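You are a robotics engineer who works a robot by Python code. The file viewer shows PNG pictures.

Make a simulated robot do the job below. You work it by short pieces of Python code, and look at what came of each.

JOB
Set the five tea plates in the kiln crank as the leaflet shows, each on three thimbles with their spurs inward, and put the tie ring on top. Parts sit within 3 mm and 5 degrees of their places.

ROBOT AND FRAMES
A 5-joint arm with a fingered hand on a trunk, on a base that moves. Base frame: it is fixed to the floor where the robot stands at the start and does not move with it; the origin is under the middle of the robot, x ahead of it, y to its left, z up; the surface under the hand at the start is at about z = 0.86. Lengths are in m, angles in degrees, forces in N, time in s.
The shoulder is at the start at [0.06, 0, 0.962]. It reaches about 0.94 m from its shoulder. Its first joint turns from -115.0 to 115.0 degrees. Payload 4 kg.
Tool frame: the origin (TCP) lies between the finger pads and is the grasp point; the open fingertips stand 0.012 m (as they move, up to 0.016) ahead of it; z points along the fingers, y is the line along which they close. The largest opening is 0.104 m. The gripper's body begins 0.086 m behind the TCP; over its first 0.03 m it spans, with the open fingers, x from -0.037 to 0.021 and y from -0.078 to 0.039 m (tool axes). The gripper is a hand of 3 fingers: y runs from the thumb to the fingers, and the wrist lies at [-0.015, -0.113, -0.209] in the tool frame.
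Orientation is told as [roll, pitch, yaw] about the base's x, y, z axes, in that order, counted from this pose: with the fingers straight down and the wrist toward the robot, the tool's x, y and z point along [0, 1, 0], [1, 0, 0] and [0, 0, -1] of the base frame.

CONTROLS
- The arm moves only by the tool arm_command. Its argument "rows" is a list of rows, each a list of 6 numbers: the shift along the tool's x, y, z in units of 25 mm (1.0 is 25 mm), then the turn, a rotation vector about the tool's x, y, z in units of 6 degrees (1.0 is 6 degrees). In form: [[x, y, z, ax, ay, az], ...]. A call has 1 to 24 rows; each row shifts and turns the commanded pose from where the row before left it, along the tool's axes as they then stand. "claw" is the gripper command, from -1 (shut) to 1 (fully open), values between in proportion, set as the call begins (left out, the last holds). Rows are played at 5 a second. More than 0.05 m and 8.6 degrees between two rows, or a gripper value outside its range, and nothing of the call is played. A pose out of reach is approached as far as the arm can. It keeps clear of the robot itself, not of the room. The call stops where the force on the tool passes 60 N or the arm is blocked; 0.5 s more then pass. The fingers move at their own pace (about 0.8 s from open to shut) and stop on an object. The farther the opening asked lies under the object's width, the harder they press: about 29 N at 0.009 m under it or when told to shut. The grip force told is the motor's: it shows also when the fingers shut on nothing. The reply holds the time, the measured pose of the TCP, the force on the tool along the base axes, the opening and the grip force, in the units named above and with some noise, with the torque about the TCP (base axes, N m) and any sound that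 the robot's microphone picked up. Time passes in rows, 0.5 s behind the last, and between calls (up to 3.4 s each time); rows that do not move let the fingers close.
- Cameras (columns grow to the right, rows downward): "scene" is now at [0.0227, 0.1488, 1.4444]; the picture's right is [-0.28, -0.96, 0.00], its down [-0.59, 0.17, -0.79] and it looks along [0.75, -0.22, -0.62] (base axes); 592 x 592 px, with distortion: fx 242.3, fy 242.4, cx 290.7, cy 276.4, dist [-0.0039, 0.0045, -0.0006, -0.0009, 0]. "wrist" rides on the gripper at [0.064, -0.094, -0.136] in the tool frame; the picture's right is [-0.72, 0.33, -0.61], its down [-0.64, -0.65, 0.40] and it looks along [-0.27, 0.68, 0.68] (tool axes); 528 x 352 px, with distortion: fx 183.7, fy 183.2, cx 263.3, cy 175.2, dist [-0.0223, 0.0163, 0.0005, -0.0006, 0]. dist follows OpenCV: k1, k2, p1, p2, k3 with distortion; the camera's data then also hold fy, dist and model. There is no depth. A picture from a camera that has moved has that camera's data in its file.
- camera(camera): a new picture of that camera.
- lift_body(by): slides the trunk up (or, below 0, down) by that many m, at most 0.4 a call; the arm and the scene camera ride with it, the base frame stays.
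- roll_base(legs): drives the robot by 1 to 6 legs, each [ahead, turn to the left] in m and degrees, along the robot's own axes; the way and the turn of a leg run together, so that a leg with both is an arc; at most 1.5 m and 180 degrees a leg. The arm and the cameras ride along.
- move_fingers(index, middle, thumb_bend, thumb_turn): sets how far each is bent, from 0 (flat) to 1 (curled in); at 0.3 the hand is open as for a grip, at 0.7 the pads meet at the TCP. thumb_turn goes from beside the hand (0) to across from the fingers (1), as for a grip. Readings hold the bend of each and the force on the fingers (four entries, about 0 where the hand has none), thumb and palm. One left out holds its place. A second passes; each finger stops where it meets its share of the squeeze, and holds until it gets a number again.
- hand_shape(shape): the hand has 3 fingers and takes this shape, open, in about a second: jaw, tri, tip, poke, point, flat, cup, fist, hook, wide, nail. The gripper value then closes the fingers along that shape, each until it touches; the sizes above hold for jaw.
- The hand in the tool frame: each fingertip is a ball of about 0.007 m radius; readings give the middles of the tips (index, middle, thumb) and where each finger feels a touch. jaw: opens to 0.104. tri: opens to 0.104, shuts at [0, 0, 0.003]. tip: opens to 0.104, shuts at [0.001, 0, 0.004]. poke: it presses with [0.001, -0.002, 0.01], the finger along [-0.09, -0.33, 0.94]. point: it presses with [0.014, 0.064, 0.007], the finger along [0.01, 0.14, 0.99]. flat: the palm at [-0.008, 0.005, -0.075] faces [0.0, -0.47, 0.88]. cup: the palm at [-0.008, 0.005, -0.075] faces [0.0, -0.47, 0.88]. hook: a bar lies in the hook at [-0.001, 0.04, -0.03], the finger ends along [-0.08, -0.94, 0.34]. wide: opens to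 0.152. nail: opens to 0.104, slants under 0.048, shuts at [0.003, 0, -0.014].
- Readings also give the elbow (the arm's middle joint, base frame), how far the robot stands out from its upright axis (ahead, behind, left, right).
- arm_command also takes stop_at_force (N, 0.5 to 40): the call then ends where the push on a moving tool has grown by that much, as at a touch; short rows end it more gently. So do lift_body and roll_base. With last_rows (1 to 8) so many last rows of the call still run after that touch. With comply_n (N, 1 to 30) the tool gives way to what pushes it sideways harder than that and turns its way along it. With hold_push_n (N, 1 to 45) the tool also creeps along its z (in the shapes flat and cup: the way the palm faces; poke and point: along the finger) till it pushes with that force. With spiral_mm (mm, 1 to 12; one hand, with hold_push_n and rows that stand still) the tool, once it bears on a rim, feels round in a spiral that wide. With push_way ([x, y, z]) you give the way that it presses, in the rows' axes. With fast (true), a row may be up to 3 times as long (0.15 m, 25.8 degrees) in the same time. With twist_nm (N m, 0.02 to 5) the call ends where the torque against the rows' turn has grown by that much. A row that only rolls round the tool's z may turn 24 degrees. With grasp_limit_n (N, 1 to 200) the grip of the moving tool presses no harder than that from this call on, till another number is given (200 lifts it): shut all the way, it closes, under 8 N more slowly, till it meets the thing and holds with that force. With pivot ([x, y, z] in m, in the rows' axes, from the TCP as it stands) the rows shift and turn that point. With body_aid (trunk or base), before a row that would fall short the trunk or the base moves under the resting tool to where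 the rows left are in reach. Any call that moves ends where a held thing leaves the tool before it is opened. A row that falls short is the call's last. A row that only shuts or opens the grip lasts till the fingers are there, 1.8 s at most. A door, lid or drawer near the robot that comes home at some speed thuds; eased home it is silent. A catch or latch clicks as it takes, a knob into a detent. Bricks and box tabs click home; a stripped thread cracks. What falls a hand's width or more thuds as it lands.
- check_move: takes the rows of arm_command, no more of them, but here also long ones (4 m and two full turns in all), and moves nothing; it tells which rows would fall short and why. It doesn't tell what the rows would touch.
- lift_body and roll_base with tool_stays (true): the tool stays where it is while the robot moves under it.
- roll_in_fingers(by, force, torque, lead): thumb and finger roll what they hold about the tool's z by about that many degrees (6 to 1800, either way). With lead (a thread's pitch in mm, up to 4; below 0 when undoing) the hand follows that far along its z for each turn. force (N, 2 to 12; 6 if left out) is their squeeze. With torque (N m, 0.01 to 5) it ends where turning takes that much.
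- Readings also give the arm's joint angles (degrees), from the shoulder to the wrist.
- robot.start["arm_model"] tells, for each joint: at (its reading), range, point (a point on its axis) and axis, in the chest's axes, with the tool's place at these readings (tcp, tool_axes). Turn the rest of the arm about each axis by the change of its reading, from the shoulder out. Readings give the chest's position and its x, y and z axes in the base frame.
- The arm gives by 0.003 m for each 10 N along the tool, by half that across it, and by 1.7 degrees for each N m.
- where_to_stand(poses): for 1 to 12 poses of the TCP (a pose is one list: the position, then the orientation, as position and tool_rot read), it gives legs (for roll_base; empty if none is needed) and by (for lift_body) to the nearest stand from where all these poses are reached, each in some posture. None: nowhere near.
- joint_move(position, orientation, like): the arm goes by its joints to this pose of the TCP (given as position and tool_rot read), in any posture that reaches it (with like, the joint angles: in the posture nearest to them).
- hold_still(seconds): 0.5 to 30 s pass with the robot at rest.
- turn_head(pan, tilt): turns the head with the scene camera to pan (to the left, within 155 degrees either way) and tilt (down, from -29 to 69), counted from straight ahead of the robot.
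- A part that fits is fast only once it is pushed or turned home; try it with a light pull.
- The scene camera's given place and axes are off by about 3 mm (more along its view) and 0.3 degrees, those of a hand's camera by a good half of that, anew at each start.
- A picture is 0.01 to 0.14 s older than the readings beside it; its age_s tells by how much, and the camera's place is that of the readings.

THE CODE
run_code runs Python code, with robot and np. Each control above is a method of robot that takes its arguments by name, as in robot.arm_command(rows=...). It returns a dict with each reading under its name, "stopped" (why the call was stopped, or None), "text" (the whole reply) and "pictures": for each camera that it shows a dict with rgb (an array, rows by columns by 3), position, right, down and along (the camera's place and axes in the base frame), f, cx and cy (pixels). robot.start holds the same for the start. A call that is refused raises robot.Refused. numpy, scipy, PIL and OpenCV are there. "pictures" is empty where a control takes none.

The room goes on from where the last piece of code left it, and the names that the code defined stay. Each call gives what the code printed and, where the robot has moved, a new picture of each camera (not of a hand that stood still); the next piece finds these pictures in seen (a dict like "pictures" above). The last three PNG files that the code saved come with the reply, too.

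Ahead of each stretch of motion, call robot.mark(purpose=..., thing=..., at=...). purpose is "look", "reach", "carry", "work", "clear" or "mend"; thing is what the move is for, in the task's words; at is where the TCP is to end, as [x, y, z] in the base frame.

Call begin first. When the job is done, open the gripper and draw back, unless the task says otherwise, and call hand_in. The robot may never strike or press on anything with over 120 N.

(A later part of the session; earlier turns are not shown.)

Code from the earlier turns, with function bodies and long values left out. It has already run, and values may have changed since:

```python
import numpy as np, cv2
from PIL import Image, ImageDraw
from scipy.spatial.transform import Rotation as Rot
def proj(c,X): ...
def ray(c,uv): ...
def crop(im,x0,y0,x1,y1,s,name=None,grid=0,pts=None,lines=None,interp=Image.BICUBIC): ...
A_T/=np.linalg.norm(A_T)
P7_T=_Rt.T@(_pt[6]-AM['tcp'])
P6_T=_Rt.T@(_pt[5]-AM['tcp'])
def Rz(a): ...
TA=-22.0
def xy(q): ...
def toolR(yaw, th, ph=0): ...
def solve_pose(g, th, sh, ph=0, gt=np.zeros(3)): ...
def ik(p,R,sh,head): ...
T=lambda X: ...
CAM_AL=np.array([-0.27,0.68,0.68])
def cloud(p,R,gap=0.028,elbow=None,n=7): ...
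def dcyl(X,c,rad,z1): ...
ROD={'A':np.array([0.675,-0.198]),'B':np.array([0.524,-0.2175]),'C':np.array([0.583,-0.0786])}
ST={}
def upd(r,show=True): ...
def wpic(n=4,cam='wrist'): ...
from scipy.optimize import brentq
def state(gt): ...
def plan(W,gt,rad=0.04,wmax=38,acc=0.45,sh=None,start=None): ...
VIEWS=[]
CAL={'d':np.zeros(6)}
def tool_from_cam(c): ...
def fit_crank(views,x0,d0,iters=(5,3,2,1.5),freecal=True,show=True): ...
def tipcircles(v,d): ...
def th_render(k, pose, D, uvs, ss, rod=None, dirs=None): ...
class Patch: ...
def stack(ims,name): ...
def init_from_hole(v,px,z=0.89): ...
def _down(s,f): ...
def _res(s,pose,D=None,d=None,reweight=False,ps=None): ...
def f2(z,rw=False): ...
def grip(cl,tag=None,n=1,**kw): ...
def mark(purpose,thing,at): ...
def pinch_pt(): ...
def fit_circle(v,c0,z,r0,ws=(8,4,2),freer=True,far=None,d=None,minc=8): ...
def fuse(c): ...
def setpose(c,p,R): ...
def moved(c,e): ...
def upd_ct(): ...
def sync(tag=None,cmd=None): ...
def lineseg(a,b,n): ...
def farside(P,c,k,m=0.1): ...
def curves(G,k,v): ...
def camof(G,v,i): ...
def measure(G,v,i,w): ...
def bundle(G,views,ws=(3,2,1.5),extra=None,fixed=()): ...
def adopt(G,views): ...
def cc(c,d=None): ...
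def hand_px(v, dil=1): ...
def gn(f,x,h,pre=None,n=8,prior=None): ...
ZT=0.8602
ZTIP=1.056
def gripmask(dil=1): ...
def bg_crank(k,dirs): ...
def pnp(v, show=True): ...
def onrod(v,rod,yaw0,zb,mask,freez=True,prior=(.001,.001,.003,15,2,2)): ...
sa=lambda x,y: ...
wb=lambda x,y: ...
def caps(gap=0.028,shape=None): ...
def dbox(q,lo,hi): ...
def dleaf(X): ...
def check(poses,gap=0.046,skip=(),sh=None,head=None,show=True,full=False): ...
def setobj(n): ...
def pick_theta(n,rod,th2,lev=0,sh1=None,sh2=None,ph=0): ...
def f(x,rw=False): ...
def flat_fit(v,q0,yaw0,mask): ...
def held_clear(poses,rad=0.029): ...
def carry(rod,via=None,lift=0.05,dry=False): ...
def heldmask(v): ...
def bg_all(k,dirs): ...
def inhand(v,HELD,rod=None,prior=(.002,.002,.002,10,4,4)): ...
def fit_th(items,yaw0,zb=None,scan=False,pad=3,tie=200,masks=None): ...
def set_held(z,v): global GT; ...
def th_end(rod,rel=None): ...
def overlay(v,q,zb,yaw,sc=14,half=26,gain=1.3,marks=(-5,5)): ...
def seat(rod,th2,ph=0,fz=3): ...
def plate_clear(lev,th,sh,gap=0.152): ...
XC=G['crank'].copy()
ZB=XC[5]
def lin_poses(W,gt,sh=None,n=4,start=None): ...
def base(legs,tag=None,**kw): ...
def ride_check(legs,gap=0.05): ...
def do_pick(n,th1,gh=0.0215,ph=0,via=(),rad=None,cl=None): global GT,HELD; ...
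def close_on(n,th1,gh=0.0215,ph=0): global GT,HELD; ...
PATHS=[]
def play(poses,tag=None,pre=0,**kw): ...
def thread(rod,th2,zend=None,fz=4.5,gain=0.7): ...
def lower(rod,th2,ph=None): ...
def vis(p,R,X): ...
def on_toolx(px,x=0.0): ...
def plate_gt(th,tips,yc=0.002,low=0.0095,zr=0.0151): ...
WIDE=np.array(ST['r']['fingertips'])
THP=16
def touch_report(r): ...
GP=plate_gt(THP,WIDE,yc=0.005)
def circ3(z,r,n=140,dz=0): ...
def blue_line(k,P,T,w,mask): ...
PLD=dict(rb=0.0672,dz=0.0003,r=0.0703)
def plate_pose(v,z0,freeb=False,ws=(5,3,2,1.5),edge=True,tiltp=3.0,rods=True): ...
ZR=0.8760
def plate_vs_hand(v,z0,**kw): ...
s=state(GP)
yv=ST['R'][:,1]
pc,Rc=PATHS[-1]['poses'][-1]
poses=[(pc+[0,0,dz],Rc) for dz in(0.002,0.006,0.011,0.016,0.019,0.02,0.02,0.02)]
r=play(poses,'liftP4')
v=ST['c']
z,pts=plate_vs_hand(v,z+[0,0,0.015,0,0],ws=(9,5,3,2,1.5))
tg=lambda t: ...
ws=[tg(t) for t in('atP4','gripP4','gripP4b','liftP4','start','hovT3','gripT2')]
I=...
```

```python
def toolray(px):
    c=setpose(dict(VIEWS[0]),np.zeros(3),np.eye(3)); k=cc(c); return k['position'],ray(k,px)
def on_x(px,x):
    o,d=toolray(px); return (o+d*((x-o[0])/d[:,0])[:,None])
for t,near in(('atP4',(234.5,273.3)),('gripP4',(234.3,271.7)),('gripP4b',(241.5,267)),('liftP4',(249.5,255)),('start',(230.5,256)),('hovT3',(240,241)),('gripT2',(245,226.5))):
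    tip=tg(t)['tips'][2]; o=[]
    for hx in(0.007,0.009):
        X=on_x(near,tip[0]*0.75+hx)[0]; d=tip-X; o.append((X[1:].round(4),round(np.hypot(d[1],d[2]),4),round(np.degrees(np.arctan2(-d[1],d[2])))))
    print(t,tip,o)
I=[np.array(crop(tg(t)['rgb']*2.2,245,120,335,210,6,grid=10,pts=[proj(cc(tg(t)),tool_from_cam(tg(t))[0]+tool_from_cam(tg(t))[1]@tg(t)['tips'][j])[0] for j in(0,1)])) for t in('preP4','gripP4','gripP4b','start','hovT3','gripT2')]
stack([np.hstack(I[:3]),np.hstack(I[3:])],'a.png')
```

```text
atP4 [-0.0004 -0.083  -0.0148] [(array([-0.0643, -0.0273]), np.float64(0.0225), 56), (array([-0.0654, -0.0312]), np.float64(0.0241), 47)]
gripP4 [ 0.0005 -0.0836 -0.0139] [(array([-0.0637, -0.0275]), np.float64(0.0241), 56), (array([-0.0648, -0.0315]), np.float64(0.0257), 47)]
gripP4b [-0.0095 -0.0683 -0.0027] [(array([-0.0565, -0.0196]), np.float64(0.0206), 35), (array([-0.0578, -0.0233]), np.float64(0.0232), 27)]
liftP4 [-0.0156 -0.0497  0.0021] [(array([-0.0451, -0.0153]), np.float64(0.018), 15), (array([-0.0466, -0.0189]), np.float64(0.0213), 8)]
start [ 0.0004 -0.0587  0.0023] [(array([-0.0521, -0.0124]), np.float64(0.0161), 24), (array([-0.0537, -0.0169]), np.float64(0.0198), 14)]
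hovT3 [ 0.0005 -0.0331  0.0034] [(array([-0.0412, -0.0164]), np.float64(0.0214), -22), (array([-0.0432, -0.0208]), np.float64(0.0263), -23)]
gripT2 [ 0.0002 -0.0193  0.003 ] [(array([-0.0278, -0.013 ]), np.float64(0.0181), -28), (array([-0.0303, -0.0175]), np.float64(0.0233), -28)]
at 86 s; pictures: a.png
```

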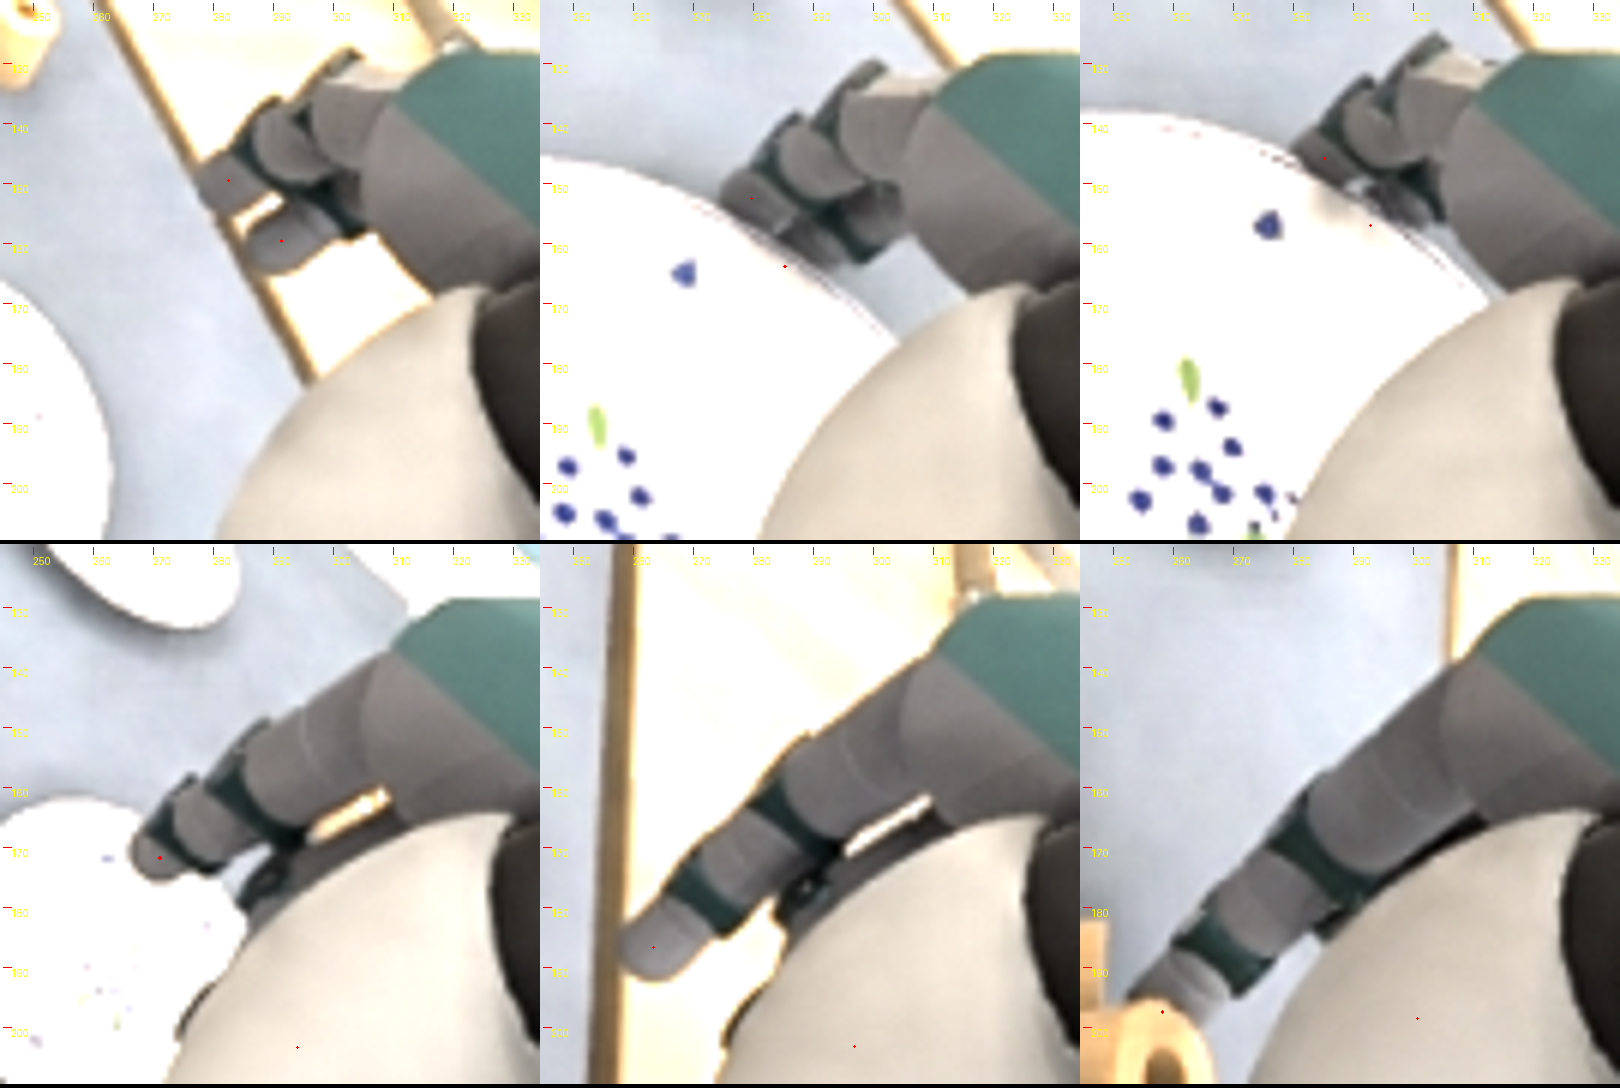

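```python
def caps_plate(tips):
    a=np.array; tips=a(tips); C=[('flange',P7_T-0.03*A_T,P7_T+0.010*A_T,0.036)]
    for x in(-0.019,0.004): C.append(('palm',a([x,-0.05,-0.118]),a([x,0.035,-0.078]),0.019))
    t=tips[2]; C.append(('thumb',a([0.003,-0.02,-0.085]),a([t[0]*0.4,-0.045,-0.055]),0.014)); C.append(('thumb',a([t[0]*0.4,-0.045,-0.055]),t*[0.8,1,1]+[0,0.005,-0.022],0.010)); C.append(('ttip',t*[0.8,1,1]+[0,0.005,-0.022],t,0.008))
    for x0,t in((0.013,tips[0]),(-0.012,tips[1])):
        k=t+[(x0-t[0])*0.4,-0.008,-0.04]; C.append(('finger',a([x0,0.035,-0.07]),k,0.010)); C.append(('ftip',k,t,0.008))
    cc_=a([0.064,-0.094,-0.136])-0.010*CAM_AL
    C+=[('cam',cc_,cc_,0.017),('cam',P7_T+0.010*A_T,cc_,0.010),('wrist',P6_T,P6_T+0.02*A_T,0.052)]; return C
caps_tip=caps
def caps(gap=0.028,shape=None): return caps_plate(ST['ptips']) if ST.get('ptips') is not None else caps_tip(gap,shape)
def plate_clear(lev,th,ph,sh,gp):
    g=np.r_[XC[:2],ZB+0.03*lev+0.022]; p,R,yw,al=solve_pose(g,th,sh,ph,gp); k=ik(p,R,sh,TA)
    X,r,nm=cloud(p,R,0.15,k['elbow']); best=(1,'')
    for n,c in ROD.items():
        d=np.minimum(dcyl(X,c,0.005,ZTIP),dcyl(X,c,0.013,ZB+0.03*(lev+1)))-r; i=d.argmin(); best=min(best,(d[i],n+nm[i]))
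    return best[0],best[1],yw-TA
ST['ptips']=[[0.006,0.094,-0.022],[-0.011,0.093,-0.019],[-0.003,-0.06,0.001]]; gp=np.array([-0.0025,0.018,-0.014])
for lev in(0,1,2):
    print('lev',lev)
    for v_ in(-0.25,-0.17,-0.1,-0.04,0.02,0.07,0.13,0.18,0.24,0.3,0.36):
        sh=np.r_[xy([0.07,v_]),0.96]
        print(' v=%5.2f'%v_,' '.join('%3d:%3.0f%-8s'%(th,plate_clear(lev,th,7,sh,gp)[0]*1000,plate_clear(lev,th,7,sh,gp)[1]) for th in(-20,-15,-10,-5,0,5,10,15,20,25)))
ST['ptips']=None
```

```text
lev 0
 v=-0.25 -20:-13Bttip    -15:-11Bttip    -10: -5Bflange   -5: -7Bflange    0: -9Bflange    5:-11Bflange   10:-13Bflange   15:-13Bflange   20:-11Bflange   25:-11Aftip   
 v=-0.17 -20:-12Bttip    -15: -3Bttip    -10:  3Bflange   -5:  1Bflange    0: -1Bflange    5: -6Aftip     10:-10Aftip     15: -9Aftip     20:-11Aftip     25: -6Aftip   
 v=-0.10 -20: -4Bttip    -15:  5Bttip    -10: 11Bflange   -5:  7Aftip      0: -3Aftip      5:-10Aftip     10: -9Aftip     15:-11Aftip     20: -5Aftip     25:  2Aftip   
 v=-0.04 -20:  4Bttip    -15: 14Bttip    -10: 10Aftip     -5: -1Aftip      0: -9Aftip      5: -8Aftip     10:-11Aftip     15: -6Aftip     20:  2Aftip     25: 10Aftip   
 v= 0.02 -20: 12Bttip    -15: 11Aftip    -10:  2Aftip     -5: -7Aftip      0: -9Aftip      5:-11Aftip     10: -7Aftip     15:  2Aftip     20: 10Aftip     25: 15Bpalm   
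 v= 0.07 -20: 13Aftip    -15:  5Aftip    -10: -4Aftip     -5:-10Aftip      0: -9Aftip      5:-10Aftip     10: -1Aftip     15:  8Aftip     20: 12Ccam      25:  9Cttip   
 v= 0.13 -20:  5Aftip    -15: -3Aftip    -10: -9Aftip     -5: -7Aftip      0:-11Aftip      5: -4Aftip     10:  7Aftip     15:  5Ccam      20:  4Ccam      25:  0Cttip   
 v= 0.18 -20: -1Aftip    -15: -8Aftip    -10: -9Aftip     -5:-11Aftip      0: -8Aftip      5:  3Aftip     10:  5Ccam      15:  0Ccam      20: -2Ccam      25: -6Cttip   
 v= 0.24 -20: -7Aftip    -15:-10Aftip    -10: -9Aftip     -5:-10Aftip      0: -1Aftip      5:  8Ccam      10:  2Ccam      15: -2Ccam      20: -6Cttip     25:-13Cttip   
 v= 0.30 -20:-10Aftip    -15: -8Aftip    -10:-11Aftip     -5: -5Aftip      0:  6Aftip      5:  1Ccam      10: -3Ccam      15: -5Ccam      20:-12Cttip     25:-13Cttip   
 v= 0.36 -20: -9Aftip    -15:-11Aftip    -10: -9Aftip     -5:  1Aftip      0:  0Ccam       5: -4Ccam      10: -8Ccam      15:-10Cttip     20:-13Cttip     25: -8Cttip   
lev 1
 v=-0.25 -20:-13Bttip    -15:-11Bttip    -10: -2Bttip     -5: -1Bflange    0: -3Bflange    5: -6Bflange   10: -9Bflange   15:-10Bflange   20:-10Bflange   25:-11Aftip   
 v=-0.17 -20:-12Bttip    -15: -3Bttip    -10:  7Bflange   -5:  6Bflange    0:  4Bflange    5: -6Aftip     10:-10Aftip     15: -9Aftip     20:-11Aftip     25: -6Aftip   
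 v=-0.10 -20: -4Bttip    -15:  5Bttip    -10: 15Bflange   -5:  7Aftip      0: -3Aftip      5:-10Aftip     10: -9Aftip     15:-11Aftip     20: -5Aftip     25:  2Aftip   
 v=-0.04 -20:  4Bttip    -15: 14Bttip    -10: 10Aftip     -5: -1Aftip      0: -9Aftip      5: -8Aftip     10:-11Aftip     15: -6Aftip     20:  2Aftip     25: 10Aftip   
 v= 0.02 -20: 12Bttip    -15: 11Aftip    -10:  2Aftip     -5: -7Aftip      0: -9Aftip      5:-11Aftip     10: -7Aftip     15:  2Aftip     20: 10Aftip     25: 15Bpalm   
 v= 0.07 -20: 13Aftip    -15:  5Aftip    -10: -4Aftip     -5:-10Aftip      0: -9Aftip      5:-10Aftip     10: -1Aftip     15:  8Aftip     20: 17Cttip     25:  9Cttip   
 v= 0.13 -20:  5Aftip    -15: -3Aftip    -10: -9Aftip     -5: -7Aftip      0:-11Aftip      5: -4Aftip     10:  7Aftip     15: 17Aftip     20:  9Cttip     25:  0Cttip   
 v= 0.18 -20: -1Aftip    -15: -8Aftip    -10: -9Aftip     -5:-11Aftip      0: -8Aftip      5:  3Aftip     10: 14Aftip     15: 11Cttip     20:  2Cttip     25: -6Cttip   
 v= 0.24 -20: -7Aftip    -15:-10Aftip    -10: -9Aftip     -5:-10Aftip      0: -1Aftip      5: 10Aftip     10: 14Cttip     15:  3Cttip     20: -6Cttip     25:-13Cttip   
 v= 0.30 -20:-10Aftip    -15: -8Aftip    -10:-11Aftip     -5: -5Aftip      0:  6Aftip      5: 16Ccam      10:  7Cttip     15: -4Cttip     20:-12Cttip     25:-13Cttip   
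 v= 0.36 -20: -9Aftip    -15:-11Aftip    -10: -9Aftip     -5:  1Aftip      0: 12Ccam       5: 11Cttip     10: -0Cttip     15:-10Cttip     20:-13Cttip     25: -8Cttip   
lev 2
 v=-0.25 -20:-13Bttip    -15:-11Bttip    -10: -2Bttip     -5: 10Bttip      0: 13Aftip      5:  2Aftip     10: -7Aftip     15:-10Aftip     20: -9Aftip     25:-11Aftip   
 v=-0.17 -20:-12Bttip    -15: -3Bttip    -10:  8Bttip     -5: 15Aftip      0:  4Aftip      5: -6Aftip     10:-10Aftip     15: -9Aftip     20:-11Aftip     25: -6Aftip   
 v=-0.10 -20: -4Bttip    -15:  5Bttip    -10: 17Bttip     -5:  7Aftip      0: -3Aftip      5:-10Aftip     10: -9Aftip     15:-11Aftip     20: -5Aftip     25:  2Aftip   
 v=-0.04 -20:  4Bttip    -15: 14Bttip    -10: 10Aftip     -5: -1Aftip      0: -9Aftip      5: -8Aftip     10:-11Aftip     15: -6Aftip     20:  2Aftip     25: 10Aftip   
 v= 0.02 -20: 12Bttip    -15: 11Aftip    -10:  2Aftip     -5: -7Aftip      0: -9Aftip      5:-11Aftip     10: -7Aftip     15:  2Aftip     20: 10Aftip     25: 15Bpalm   
 v= 0.07 -20: 13Aftip    -15:  5Aftip    -10: -4Aftip     -5:-10Aftip      0: -9Aftip      5:-10Aftip     10: -1Aftip     15:  8Aftip     20: 17Cttip     25:  9Cttip   
 v= 0.13 -20:  5Aftip    -15: -3Aftip    -10: -9Aftip     -5: -7Aftip      0:-11Aftip      5: -4Aftip     10:  7Aftip     15: 17Aftip     20:  9Cttip     25:  0Cttip   
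 v= 0.18 -20: -1Aftip    -15: -8Aftip    -10: -9Aftip     -5:-11Aftip      0: -8Aftip      5:  3Aftip     10: 14Aftip     15: 11Cttip     20:  2Cttip     25: -6Cttip   
 v= 0.24 -20: -7Aftip    -15:-10Aftip    -10: -9Aftip     -5:-10Aftip      0: -1Aftip      5: 10Aftip     10: 14Cttip     15:  3Cttip     20: -6Cttip     25:-13Cttip   
 v= 0.30 -20:-10Aftip    -15: -8Aftip    -10:-11Aftip     -5: -5Aftip      0:  6Aftip      5: 18Aftip     10:  7Cttip     15: -4Cttip     20:-12Cttip     25:-13Cttip   
 v= 0.36 -20: -9Aftip    -15:-11Aftip    -10: -9Aftip     -5:  1Aftip      0: 12Aftip      5: 11Cttip     10: -0Cttip     15:-10Cttip     20:-13Cttip     25: -8Cttip
at 86 s; pictures: none, as the robot has not moved
```

```python
mark('mend','tea plate',ST['p'])
Rm=Rot.from_rotvec([z[3],z[4],0],degrees=True).as_matrix(); yh=ST['R'][:,1]*[1,1,0]; yh/=np.linalg.norm(yh)
piv=z[:3]+Rm@(-0.04*yh+[0,0,-0.0158]); print(piv); gt=ST['R'].T@(piv-ST['p'])
poses=plan([[*(piv+[0,0,0.0005]),13,10.0,0.03]],gt,wmax=10)
print([[(round((p+R@t)[2]-ZT,4)) for t in ST['r']['fingertips']] for p,R in poses[-1:]])
r=play(poses,'rock',stop_at_force=12); touch_report(r); z,pts=plate_vs_hand(ST['c'],np.r_[z[:2],0.877,-2,-0.5],ws=(9,5,3,2,1.5))
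r=upd(robot.move_fingers(thumb_bend=0.04,thumb_turn=0.95)); v=sync('thumbopen'); touch_report(r); z,pts=plate_vs_hand(v,np.r_[z[:2],ZR,0,0],ws=(9,5,3,2,1.5)); print(r['fingertips'],r['text'][-200:])
crop(v['rgb']*1.2,170,120,360,350,4,'a.png',lines=tipcircles(v,CAL['d']),pts=pts)
```

```text
[ 0.5614 -0.387   0.8602]
[[np.float64(0.0183), np.float64(0.0143), np.float64(0.0206)]]
t 87.8 F [0.4, -1.3, 5.4] gap 0.1178 4.3  
  err mm [ 0.3 -0.5  0.7] deg [-0.2   0.06  0.28]
ff [2.5, 1.0, 0.0, 0.0, 4.7, 0.0] bend [0.14, 0.16, 0.33, 1.0] gap 0.1178
[ 0.0055  0.083  -0.014 ] [ 0.0059  0.0772 -0.0159] tip z 0.0186 touch z 0.0215
[-0.012   0.0827 -0.0139] [-0.0109  0.0774 -0.0171] tip z 0.0147 touch z 0.0189
[-0.0158 -0.0483  0.0019] [-0.0172 -0.0453  0.0079] tip z 0.021 touch z 0.0145
plate [ 0.5752 -0.4231  0.8789] tilt [-3.7 -1.1] (0.06, 64, 78) in tool [-0.0077  0.011  -0.0044] | tips (above rim, out from touch) mm [(np.float64(-5.0), np.float64(-3.6)), (np.float64(-8.9), np.float64(-5.4)), (np.float64(6.3), np.float64(-17.5))]
t 89.1 stop None p [0.5794, -0.409, 0.8751] [12.9, 9.7, -70.9] F [0.4, 0.1, -0.4] [-0.02, -0.01, 0.0] gap 0.1392 0.0
ff [0.1, 0.1, 0.0, 0.1, 0.0, 0.0] bend [0.14, 0.16, 0.19, 1.0] gap 0.1392
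plate [ 0.5743 -0.4214  0.8764] tilt [-0.1  0.1] (0.057, 60, 73) in tool [-0.0081  0.0089 -0.0045] | tips (above rim, out from touch) mm [(np.float64(-0.3), np.float64(-2.2)), (np.float64(-4.4), np.float64(-3.0)), (np.float64(12.8), np.float64(1.8))]
[[0.0062, 0.0821, -0.0138], [-0.012, 0.0827, -0.0139], [-0.0074, -0.0712, -0.0035]] .1]
stands out: [0.286, 0.286, 0.326, 0.776]
chest position: [0.0679, 0.0565, 0.9625]
chest axes: [[0.767, 0.6417, 0.0], [-0.6417, 0.767, 0.0002], [0.0001, -0.0001, 1.0]]
head pan, tilt: [-16.3, 38.2]
at 89 s; pictures: scene, wrist, a.png
```

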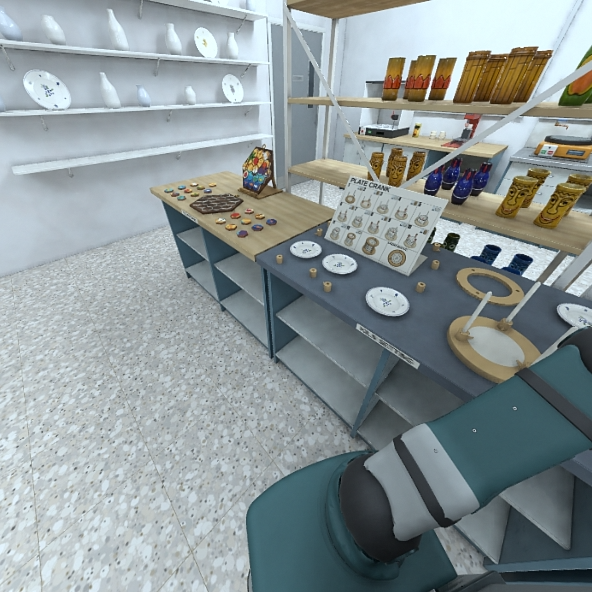

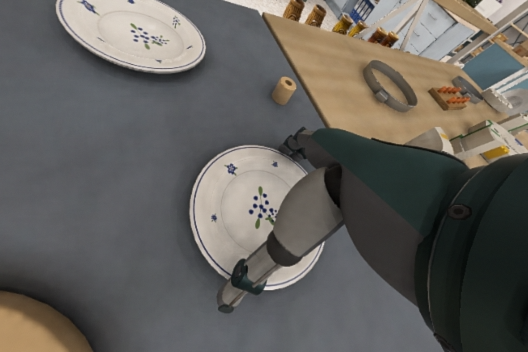

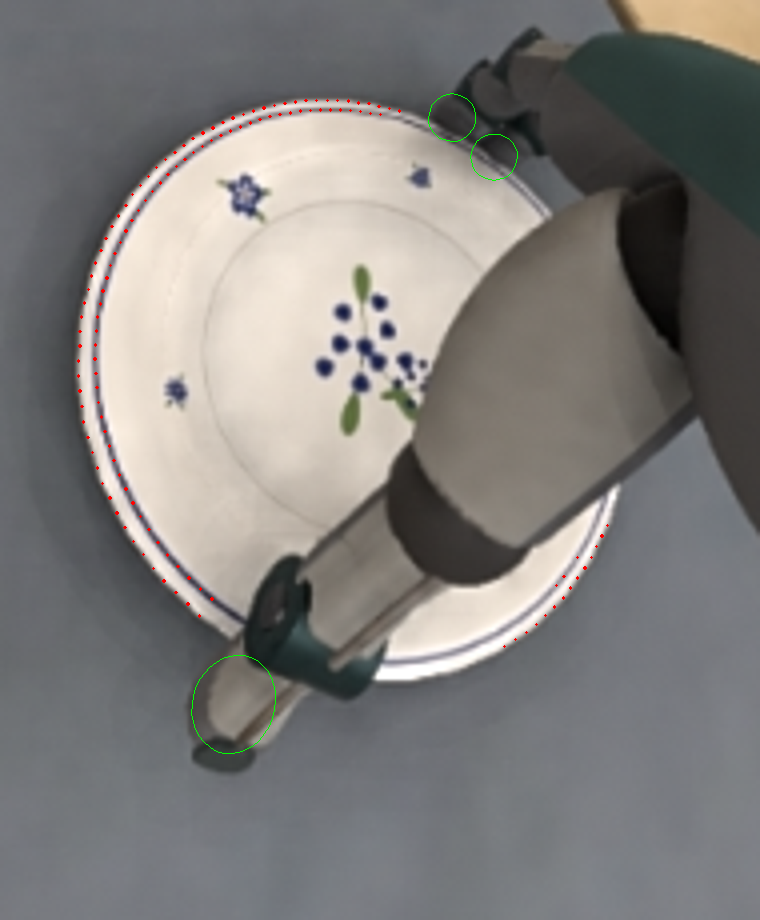

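```python
tips=np.array(ST['r']['fingertips']); gt=(tips[0]+tips[1])/2; f0=ST['p']+ST['R']@gt; THP=12
def phi_for(tips,th,dz):
    return brentq(lambda ph:(toolR(0,th,ph)@(tips[2]-(tips[0]+tips[1])/2))[2]-dz,-10,15)
ph=phi_for(tips,THP,-0.0003); print(ph)
p_,R_,yw,_=solve_pose(np.r_[f0[:2],z[2]-0.0038],THP,ST['sh'],ph,gt); yh=Rz(yw)[:,0]; hh=Rz(yw)[:,1]
tgt=np.r_[z[:2],0]+yh*0.0745+hh*0.002+[0,0,z[2]-0.0038]; print(tgt-f0)
poses=plan([[*tgt,THP,ph,0.025]],gt,wmax=10)
r=play(poses,'atP4c',stop_at_force=4,grasp_limit_n=22); touch_report(r); z,pts=plate_vs_hand(ST['c'],np.r_[z[:3],0,0])
```

```text
4.006658217508022
[ 0.0039  0.0013 -0.0015]
t 90.6 F [-0.8, 0.1, 0.1] gap 0.1433 0.4  
  err mm [ 0.8  0.  -0.1] deg [-0.13 -0.21 -0.16]
ff [0.1, 0.0, 0.0, 0.1, 0.1, 0.2] bend [0.14, 0.16, 0.14, 0.92] gap 0.1433
plate [ 0.5744 -0.4208  0.876 ] tilt [-0.2 -0.1] (0.05, 74, 80) in tool [-0.0052  0.0071 -0.0126] | tips (above rim, out from touch) mm [(np.float64(-0.6), np.float64(-0.4)), (np.float64(-5.4), np.float64(-1.5)), (np.float64(1.0), np.float64(6.0))]
at 91 s; pictures: scene, wrist
```

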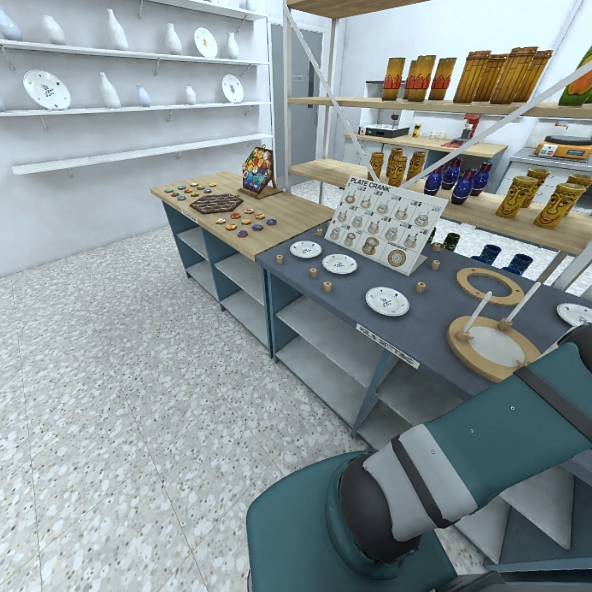

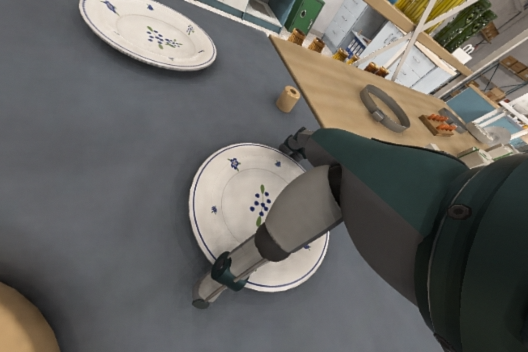

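```python
print(r['text']); v=ST['c']; c=wpic(2); c['tips']=v['tips']
I=[np.array(crop(w['rgb']*1.3,170,120,360,350,4,lines=tipcircles(v,CAL['d']))) for w in(v,c)]
Image.fromarray(np.hstack(I)).save('a.png')
```

```text
t: 90.6
position: [0.5788, -0.4112, 0.8651]
tool_rot: [12.2, 3.8, -66.7]
wrist_force: [-0.8, 0.1, 0.1]
ft_torque: [-0.02, -0.01, -0.02]
finger_gap: 0.1433
grip_force: 0.4
shape: fingers
bend: [0.14, 0.16, 0.14, 0.92]
finger forces: [0.1, 0.0, 0.0, 0.1, 0.1, 0.2]
fingertips: [[0.0062, 0.0831, -0.0149], [-0.012, 0.0827, -0.0139], [0.0102, -0.0744, -0.0045]]
joint angles: [89.7, 38.6, 0.0, 78.7, 0.0, 27.7, 21.5]
elbow: [0.2701, -0.0883, 1.2039]
joints allow a turn about the tool's z of: [0.0, 0.0]
trunk travel left (down, up): [-0.475, 0.515]
robot x, y, heading: [0.0651, 0.055, 40.1]
stands out: [0.286, 0.286, 0.326, 0.777]
chest position: [0.0679, 0.0565, 0.9625]
chest axes: [[0.767, 0.6417, 0.0], [-0.6417, 0.767, 0.0002], [0.0001, -0.0002, 1.0]]
head pan, tilt: [-16.3, 38.2]
at 91 s; pictures: a.png
```

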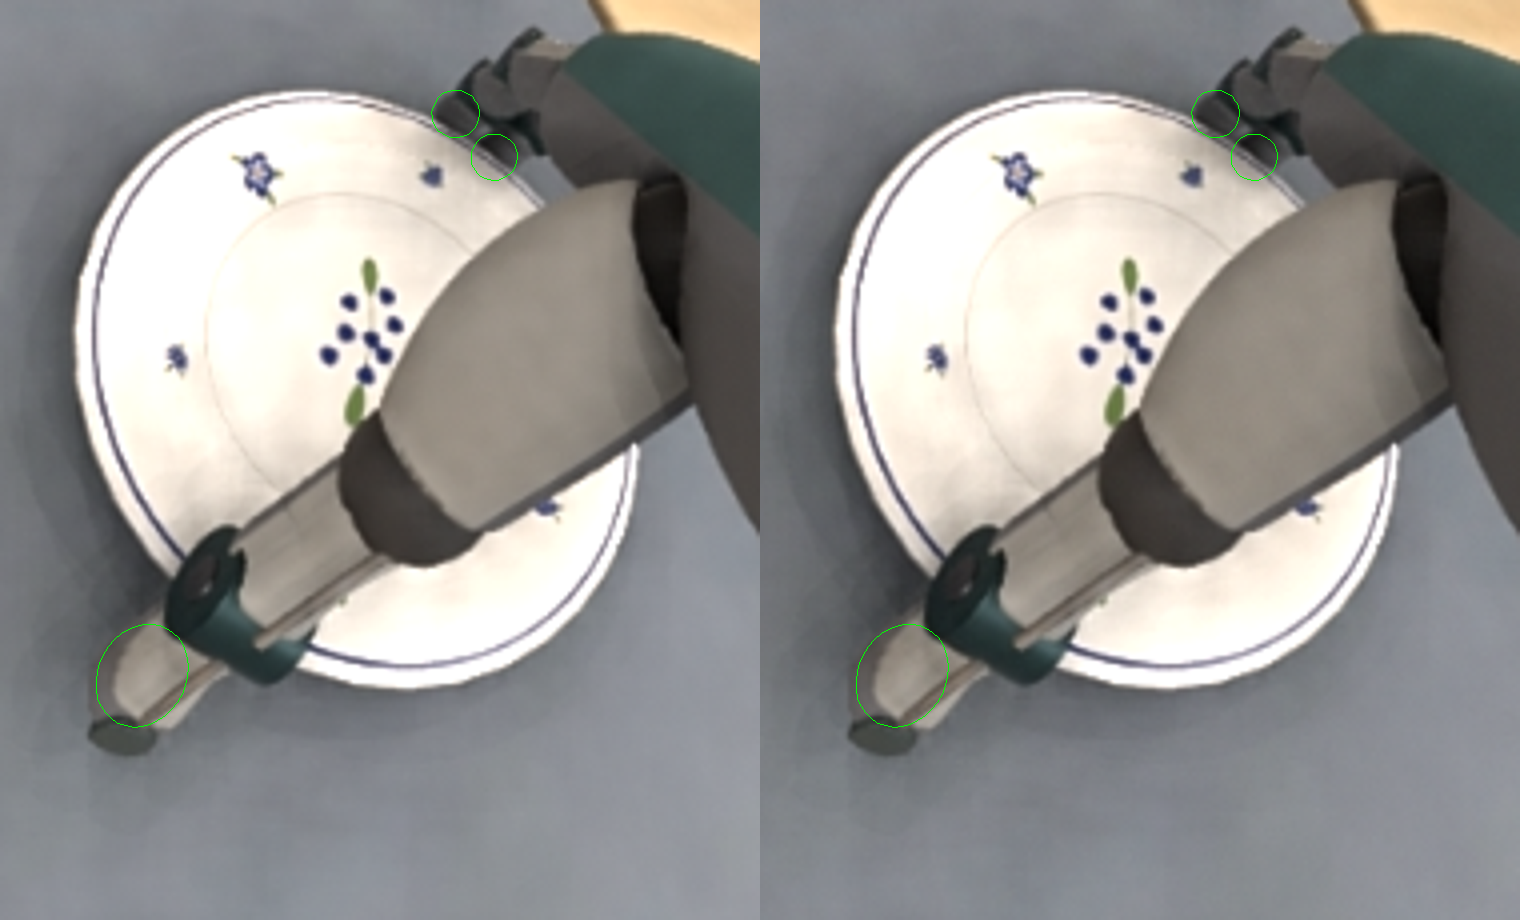

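```python
import inspect
names=[n for n,v in globals().items() if callable(v) and hasattr(v,'__code__')]
print(ST['r']['text'])
from PIL import Image
c=ST['c']; print(c.keys())
w=wpic(4); s=wpic(4,'scene')
Image.fromarray(np.clip(w['rgb'],0,255).astype('uint8')).resize((1056,704),Image.BICUBIC).save('a.png')
Image.fromarray(np.clip(s['rgb'],0,255).astype('uint8')).resize((1184,1184),Image.BICUBIC).save('b.png')
print(PLD, WIDE)
```

```text
t: 90.6
position: [0.5788, -0.4112, 0.8651]
tool_rot: [12.2, 3.8, -66.7]
wrist_force: [-0.8, 0.1, 0.1]
ft_torque: [-0.02, -0.01, -0.02]
finger_gap: 0.1433
grip_force: 0.4
shape: fingers
bend: [0.14, 0.16, 0.14, 0.92]
finger forces: [0.1, 0.0, 0.0, 0.1, 0.1, 0.2]
fingertips: [[0.0062, 0.0831, -0.0149], [-0.012, 0.0827, -0.0139], [0.0102, -0.0744, -0.0045]]
joint angles: [89.7, 38.6, 0.0, 78.7, 0.0, 27.7, 21.5]
elbow: [0.2701, -0.0883, 1.2039]
joints allow a turn about the tool's z of: [0.0, 0.0]
trunk travel left (down, up): [-0.475, 0.515]
robot x, y, heading: [0.0651, 0.055, 40.1]
stands out: [0.286, 0.286, 0.326, 0.777]
chest position: [0.0679, 0.0565, 0.9625]
chest axes: [[0.767, 0.6417, 0.0], [-0.6417, 0.767, 0.0002], [0.0001, -0.0002, 1.0]]
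head pan, tilt: [-16.3, 38.2]
dict_keys(['position', 'right', 'down', 'along', 'f', 'cx', 'cy', 'fy', 'dist', 'model', 'age_s', 'rgb', 'tag', 'p', 'R', 'tips', 'log', 'lev', 'cmd', 'objs', 'raw', 'src', 'fused'])
{'rb': 0.0669, 'dz': -0.0007, 'r': 0.0703} [[ 0.0058  0.0822 -0.0143]
 [-0.011   0.0831 -0.013 ]
 [-0.0004 -0.083  -0.0148]]
at 91 s; pictures: a.png, b.png
```

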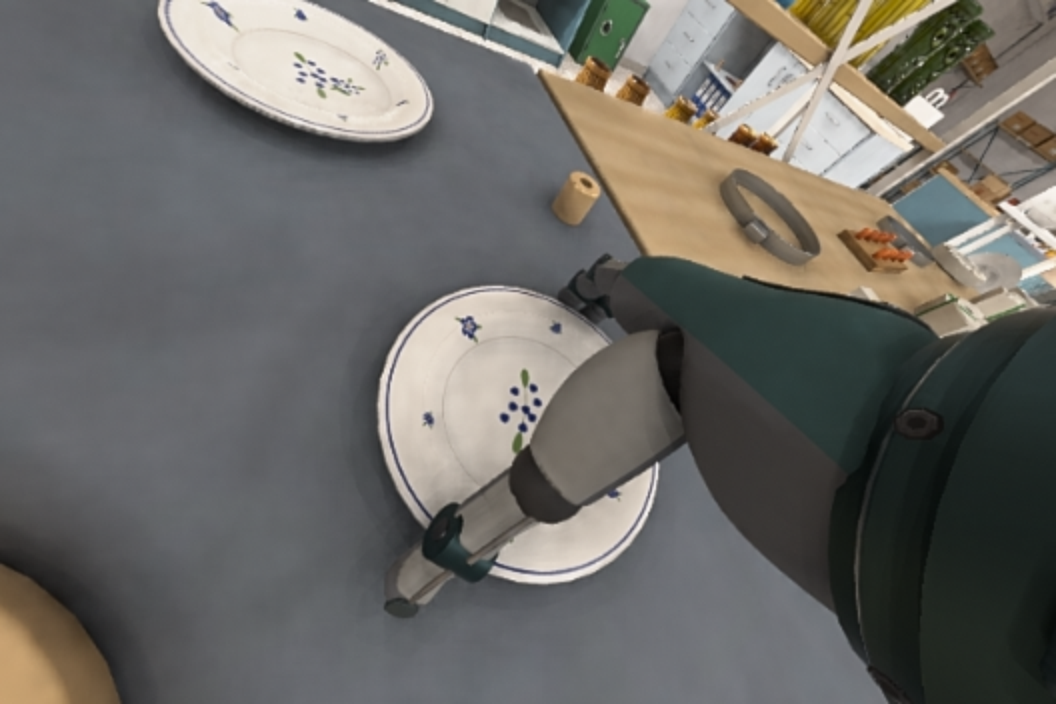

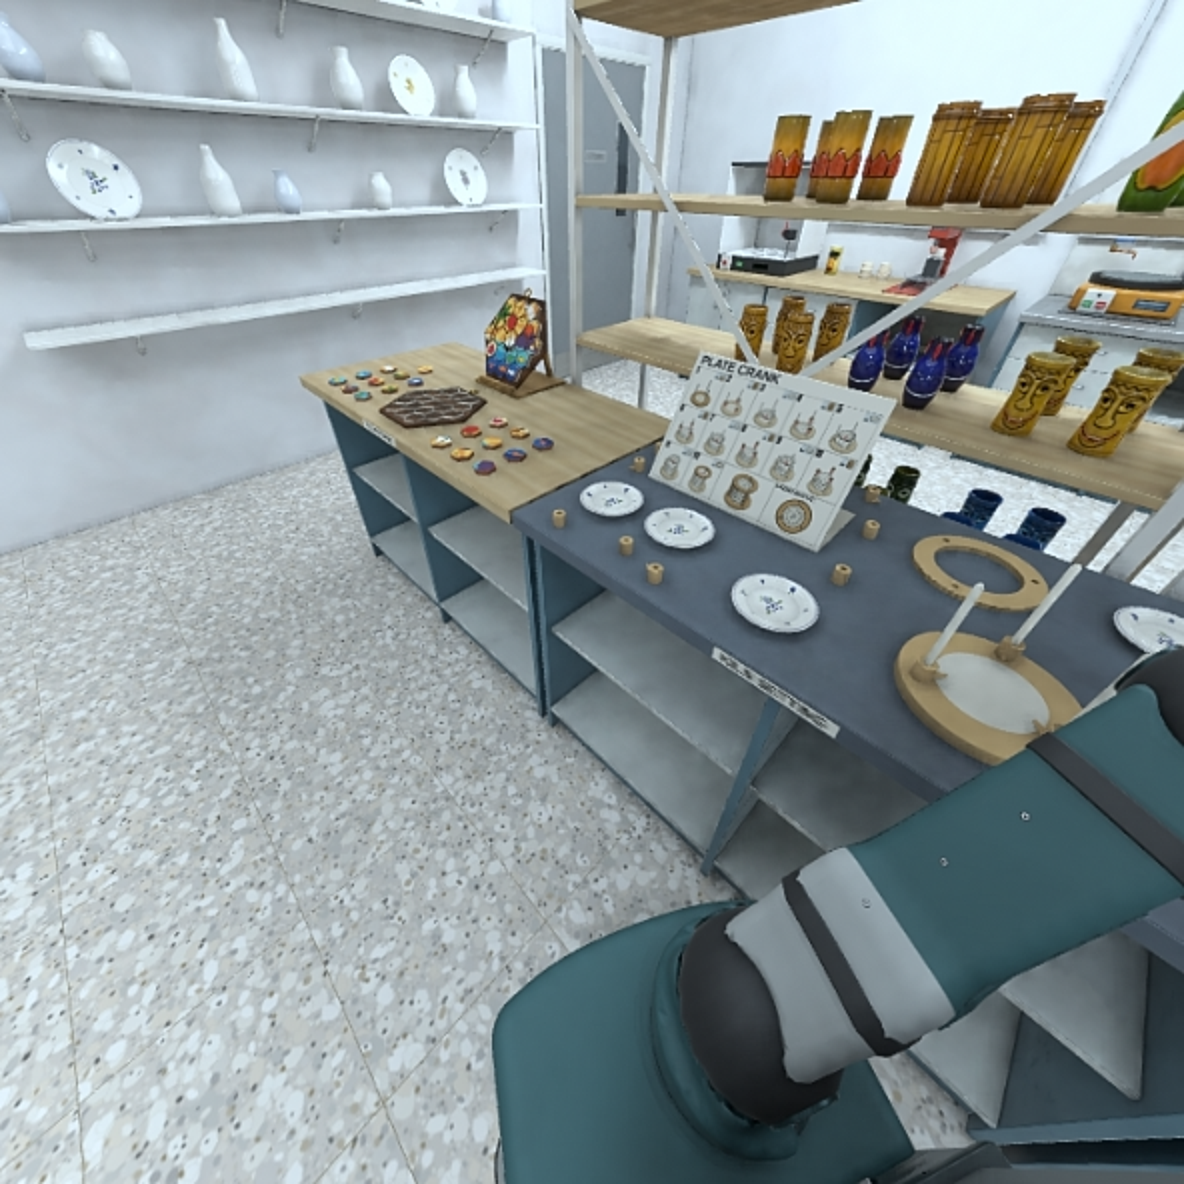

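```python
mark('reach','tea plate 1',ST['p'])
r=robot.move_fingers(thumb_bend=0.5,thumb_turn=0.98); upd(r,False); print(r['text']); sync('P4c3a'); touch_report(r)
zz,pts=plate_vs_hand(ST['c'],[0.5744,-0.4208,0.876,0,0])
Image.fromarray(np.clip(ST['c']['rgb'],0,255).astype('uint8')).resize((1056,704),Image.BICUBIC).save('a.png')
```

```text
t: 91.8
position: [0.579, -0.4104, 0.8673]
tool_rot: [12.2, 4.1, -66.9]
wrist_force: [-0.4, -0.7, 2.7]
mean force: [-0.13, 0.18, 1.98]
ft_torque: [0.1, 0.04, 0.04]
finger_gap: 0.1346
grip_force: 4.9
shape: fingers
bend: [0.11, 0.15, 0.22, 0.95]
finger forces: [2.8, 1.8, 0.0, 0.1, 5.1, 0.0]
fingertips: [[0.006, 0.0861, -0.0169], [-0.0114, 0.0848, -0.0137], [0.005, -0.0624, 0.0017]]
touch: [[0.0059, 0.0803, -0.0149], [-0.011, 0.0792, -0.0157], [0.0038, -0.0547, -0.0034]]
joint angles: [89.6, 38.6, 0.0, 78.4, 0.0, 28.2, 21.6]
elbow: [0.2701, -0.0883, 1.2039]
trunk travel left (down, up): [-0.475, 0.515]
robot x, y, heading: [0.0651, 0.055, 40.1]
stands out: [0.286, 0.286, 0.326, 0.779]
chest position: [0.0677, 0.0566, 0.9625]
chest axes: [[0.7671, 0.6415, 0.0001], [-0.6415, 0.7671, -0.0001], [-0.0002, 0.0, 1.0]]
head pan, tilt: [-16.3, 38.2]
ff [2.8, 1.8, 0.0, 0.1, 5.1, 0.0] bend [0.11, 0.15, 0.22, 0.95] gap 0.1346
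[ 0.006   0.0861 -0.0169] [ 0.0059  0.0803 -0.0149] tip z 0.0183 touch z 0.0167
[-0.0114  0.0848 -0.0137] [-0.011   0.0792 -0.0157] tip z 0.0116 touch z 0.014
[ 0.005  -0.0624  0.0017] [ 0.0038 -0.0547 -0.0034] tip z 0.0107 touch z 0.0148
plate [ 0.5761 -0.4244  0.8769] tilt [-1.  -0.2] (0.049, 71, 79) in tool [-0.0056  0.012  -0.0123] | tips (above rim, out from touch) mm [(np.float64(0.4), np.float64(-2.1)), (np.float64(-6.3), np.float64(-4.5)), (np.float64(-4.7), np.float64(-1.0))]
at 92 s; pictures: scene, wrist, a.png
```

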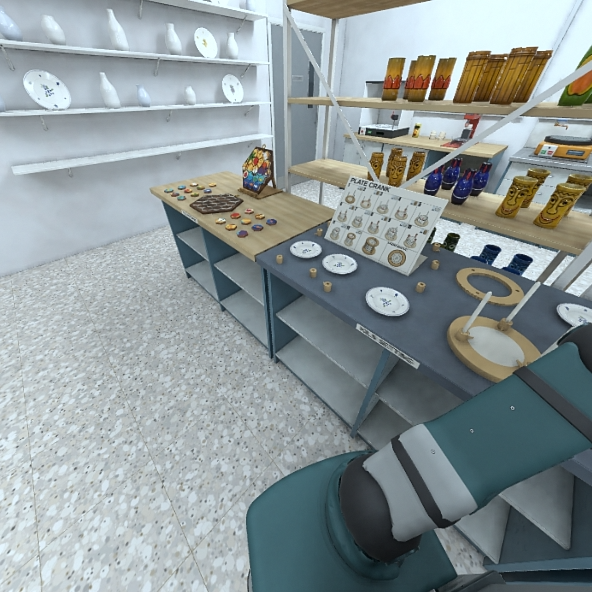

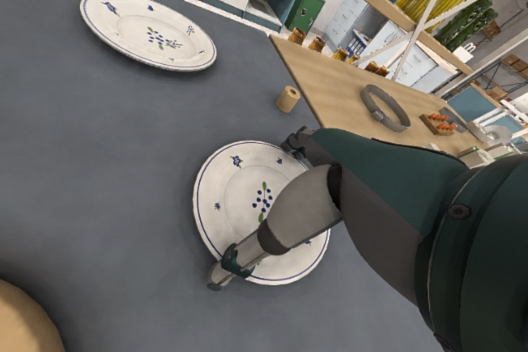

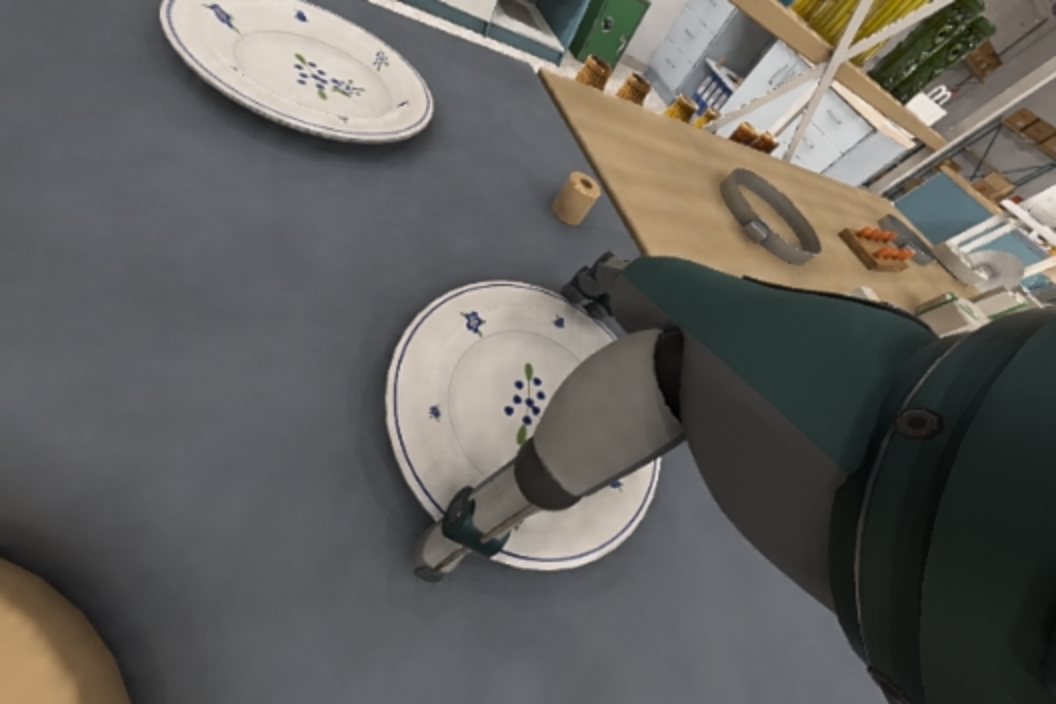

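```python
r=robot.hold_still(seconds=1.0); upd(r,False); print(r['t'],r['position'],r['tool_rot'],r.get('mean force'),r['grip_force']); sync('P4c3b'); touch_report(r)
zz,pts=plate_vs_hand(ST['c'],[0.5761,-0.4244,0.877,0,0])
Image.fromarray(np.clip(ST['c']['rgb'],0,255).astype('uint8')).resize((1056,704),Image.BICUBIC).save('a.png')
```

```text
92.8 [0.5793, -0.4101, 0.8672] [12.2, 4.1, -66.9] [-1.47, -1.12, 2.16] 5.0
ff [3.0, 1.9, 0.1, 0.1, 5.2, 0.0] bend [0.11, 0.15, 0.22, 0.94] gap 0.1346
[ 0.006   0.0861 -0.0169] [ 0.0062  0.0797 -0.0156] tip z 0.0181 touch z 0.0174
[-0.0121  0.0842 -0.0146] [-0.0113  0.0791 -0.015 ] tip z 0.0122 touch z 0.0131
[ 0.0073 -0.0624  0.0003] [ 0.0049 -0.0548 -0.004 ] tip z 0.0124 touch z 0.0155
plate [ 0.5772 -0.4237  0.8769] tilt [-0.7 -0.1] (0.051, 72, 80) in tool [-0.0048  0.0119 -0.0122] | tips (above rim, out from touch) mm [(np.float64(0.6), np.float64(-2.2)), (np.float64(-5.4), np.float64(-4.8)), (np.float64(-3.3), np.float64(-1.1))]
at 93 s; pictures: scene, wrist, a.png
```

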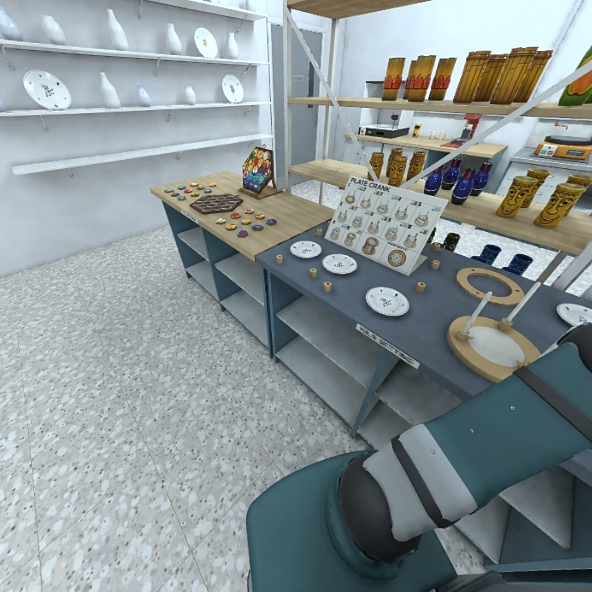

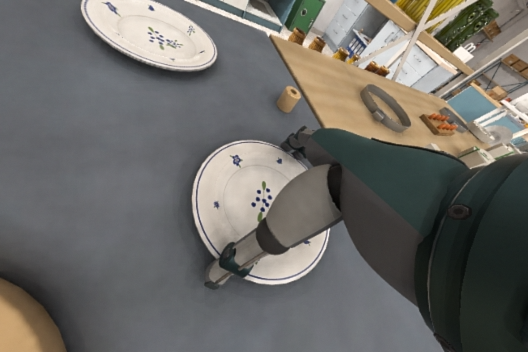

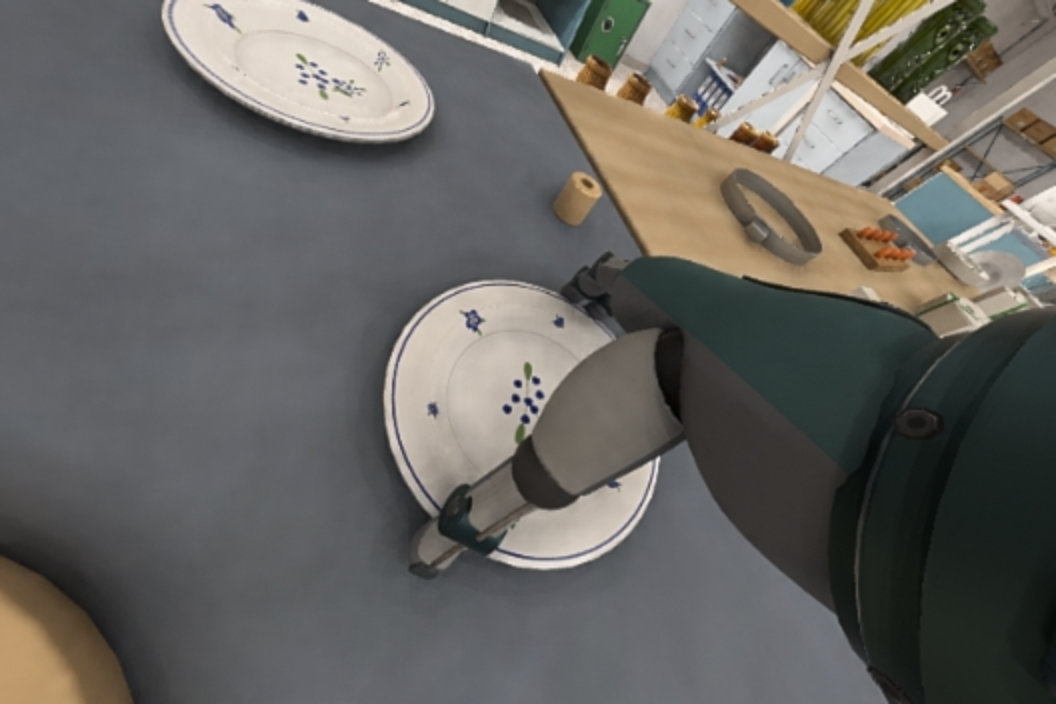

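```python
r=robot.move_fingers(thumb_bend=0.6,thumb_turn=1.0); upd(r,False); print(r['t'],r['position'],r['tool_rot'],r.get('mean force'),r['grip_force']); sync('P4c3c'); touch_report(r)
zz,pts=plate_vs_hand(ST['c'],[0.5761,-0.4244,0.877,0,0])
Image.fromarray(np.clip(ST['c']['rgb'],0,255).astype('uint8')).resize((1056,704),Image.BICUBIC).save('a.png')
```

```text
93.7 [0.5791, -0.4099, 0.8678] [12.2, 4.1, -66.9] [0.18, 0.25, 3.0] 6.8
ff [3.2, 2.5, 0.0, 0.1, 7.4, 0.1] bend [0.11, 0.15, 0.16, 1.0] gap 0.134
[ 0.0049  0.0857 -0.0172] [ 0.0052  0.0807 -0.0145] tip z 0.0187 touch z 0.0165
[-0.0125  0.0859 -0.0144] [-0.0116  0.0796 -0.0148] tip z 0.0122 touch z 0.0133
[ 0.0035 -0.0622  0.0002] [ 0.0022 -0.0534 -0.0041] tip z 0.0122 touch z 0.0155
plate [ 0.5755 -0.4248  0.8768] tilt [-0.8 -0.1] (0.052, 71, 78) in tool [-0.0066  0.0126 -0.0121] | tips (above rim, out from touch) mm [(np.float64(1.0), np.float64(-3.1)), (np.float64(-5.4), np.float64(-3.9)), (np.float64(-3.3), np.float64(-0.9))]
at 94 s; pictures: scene, wrist, a.png
```

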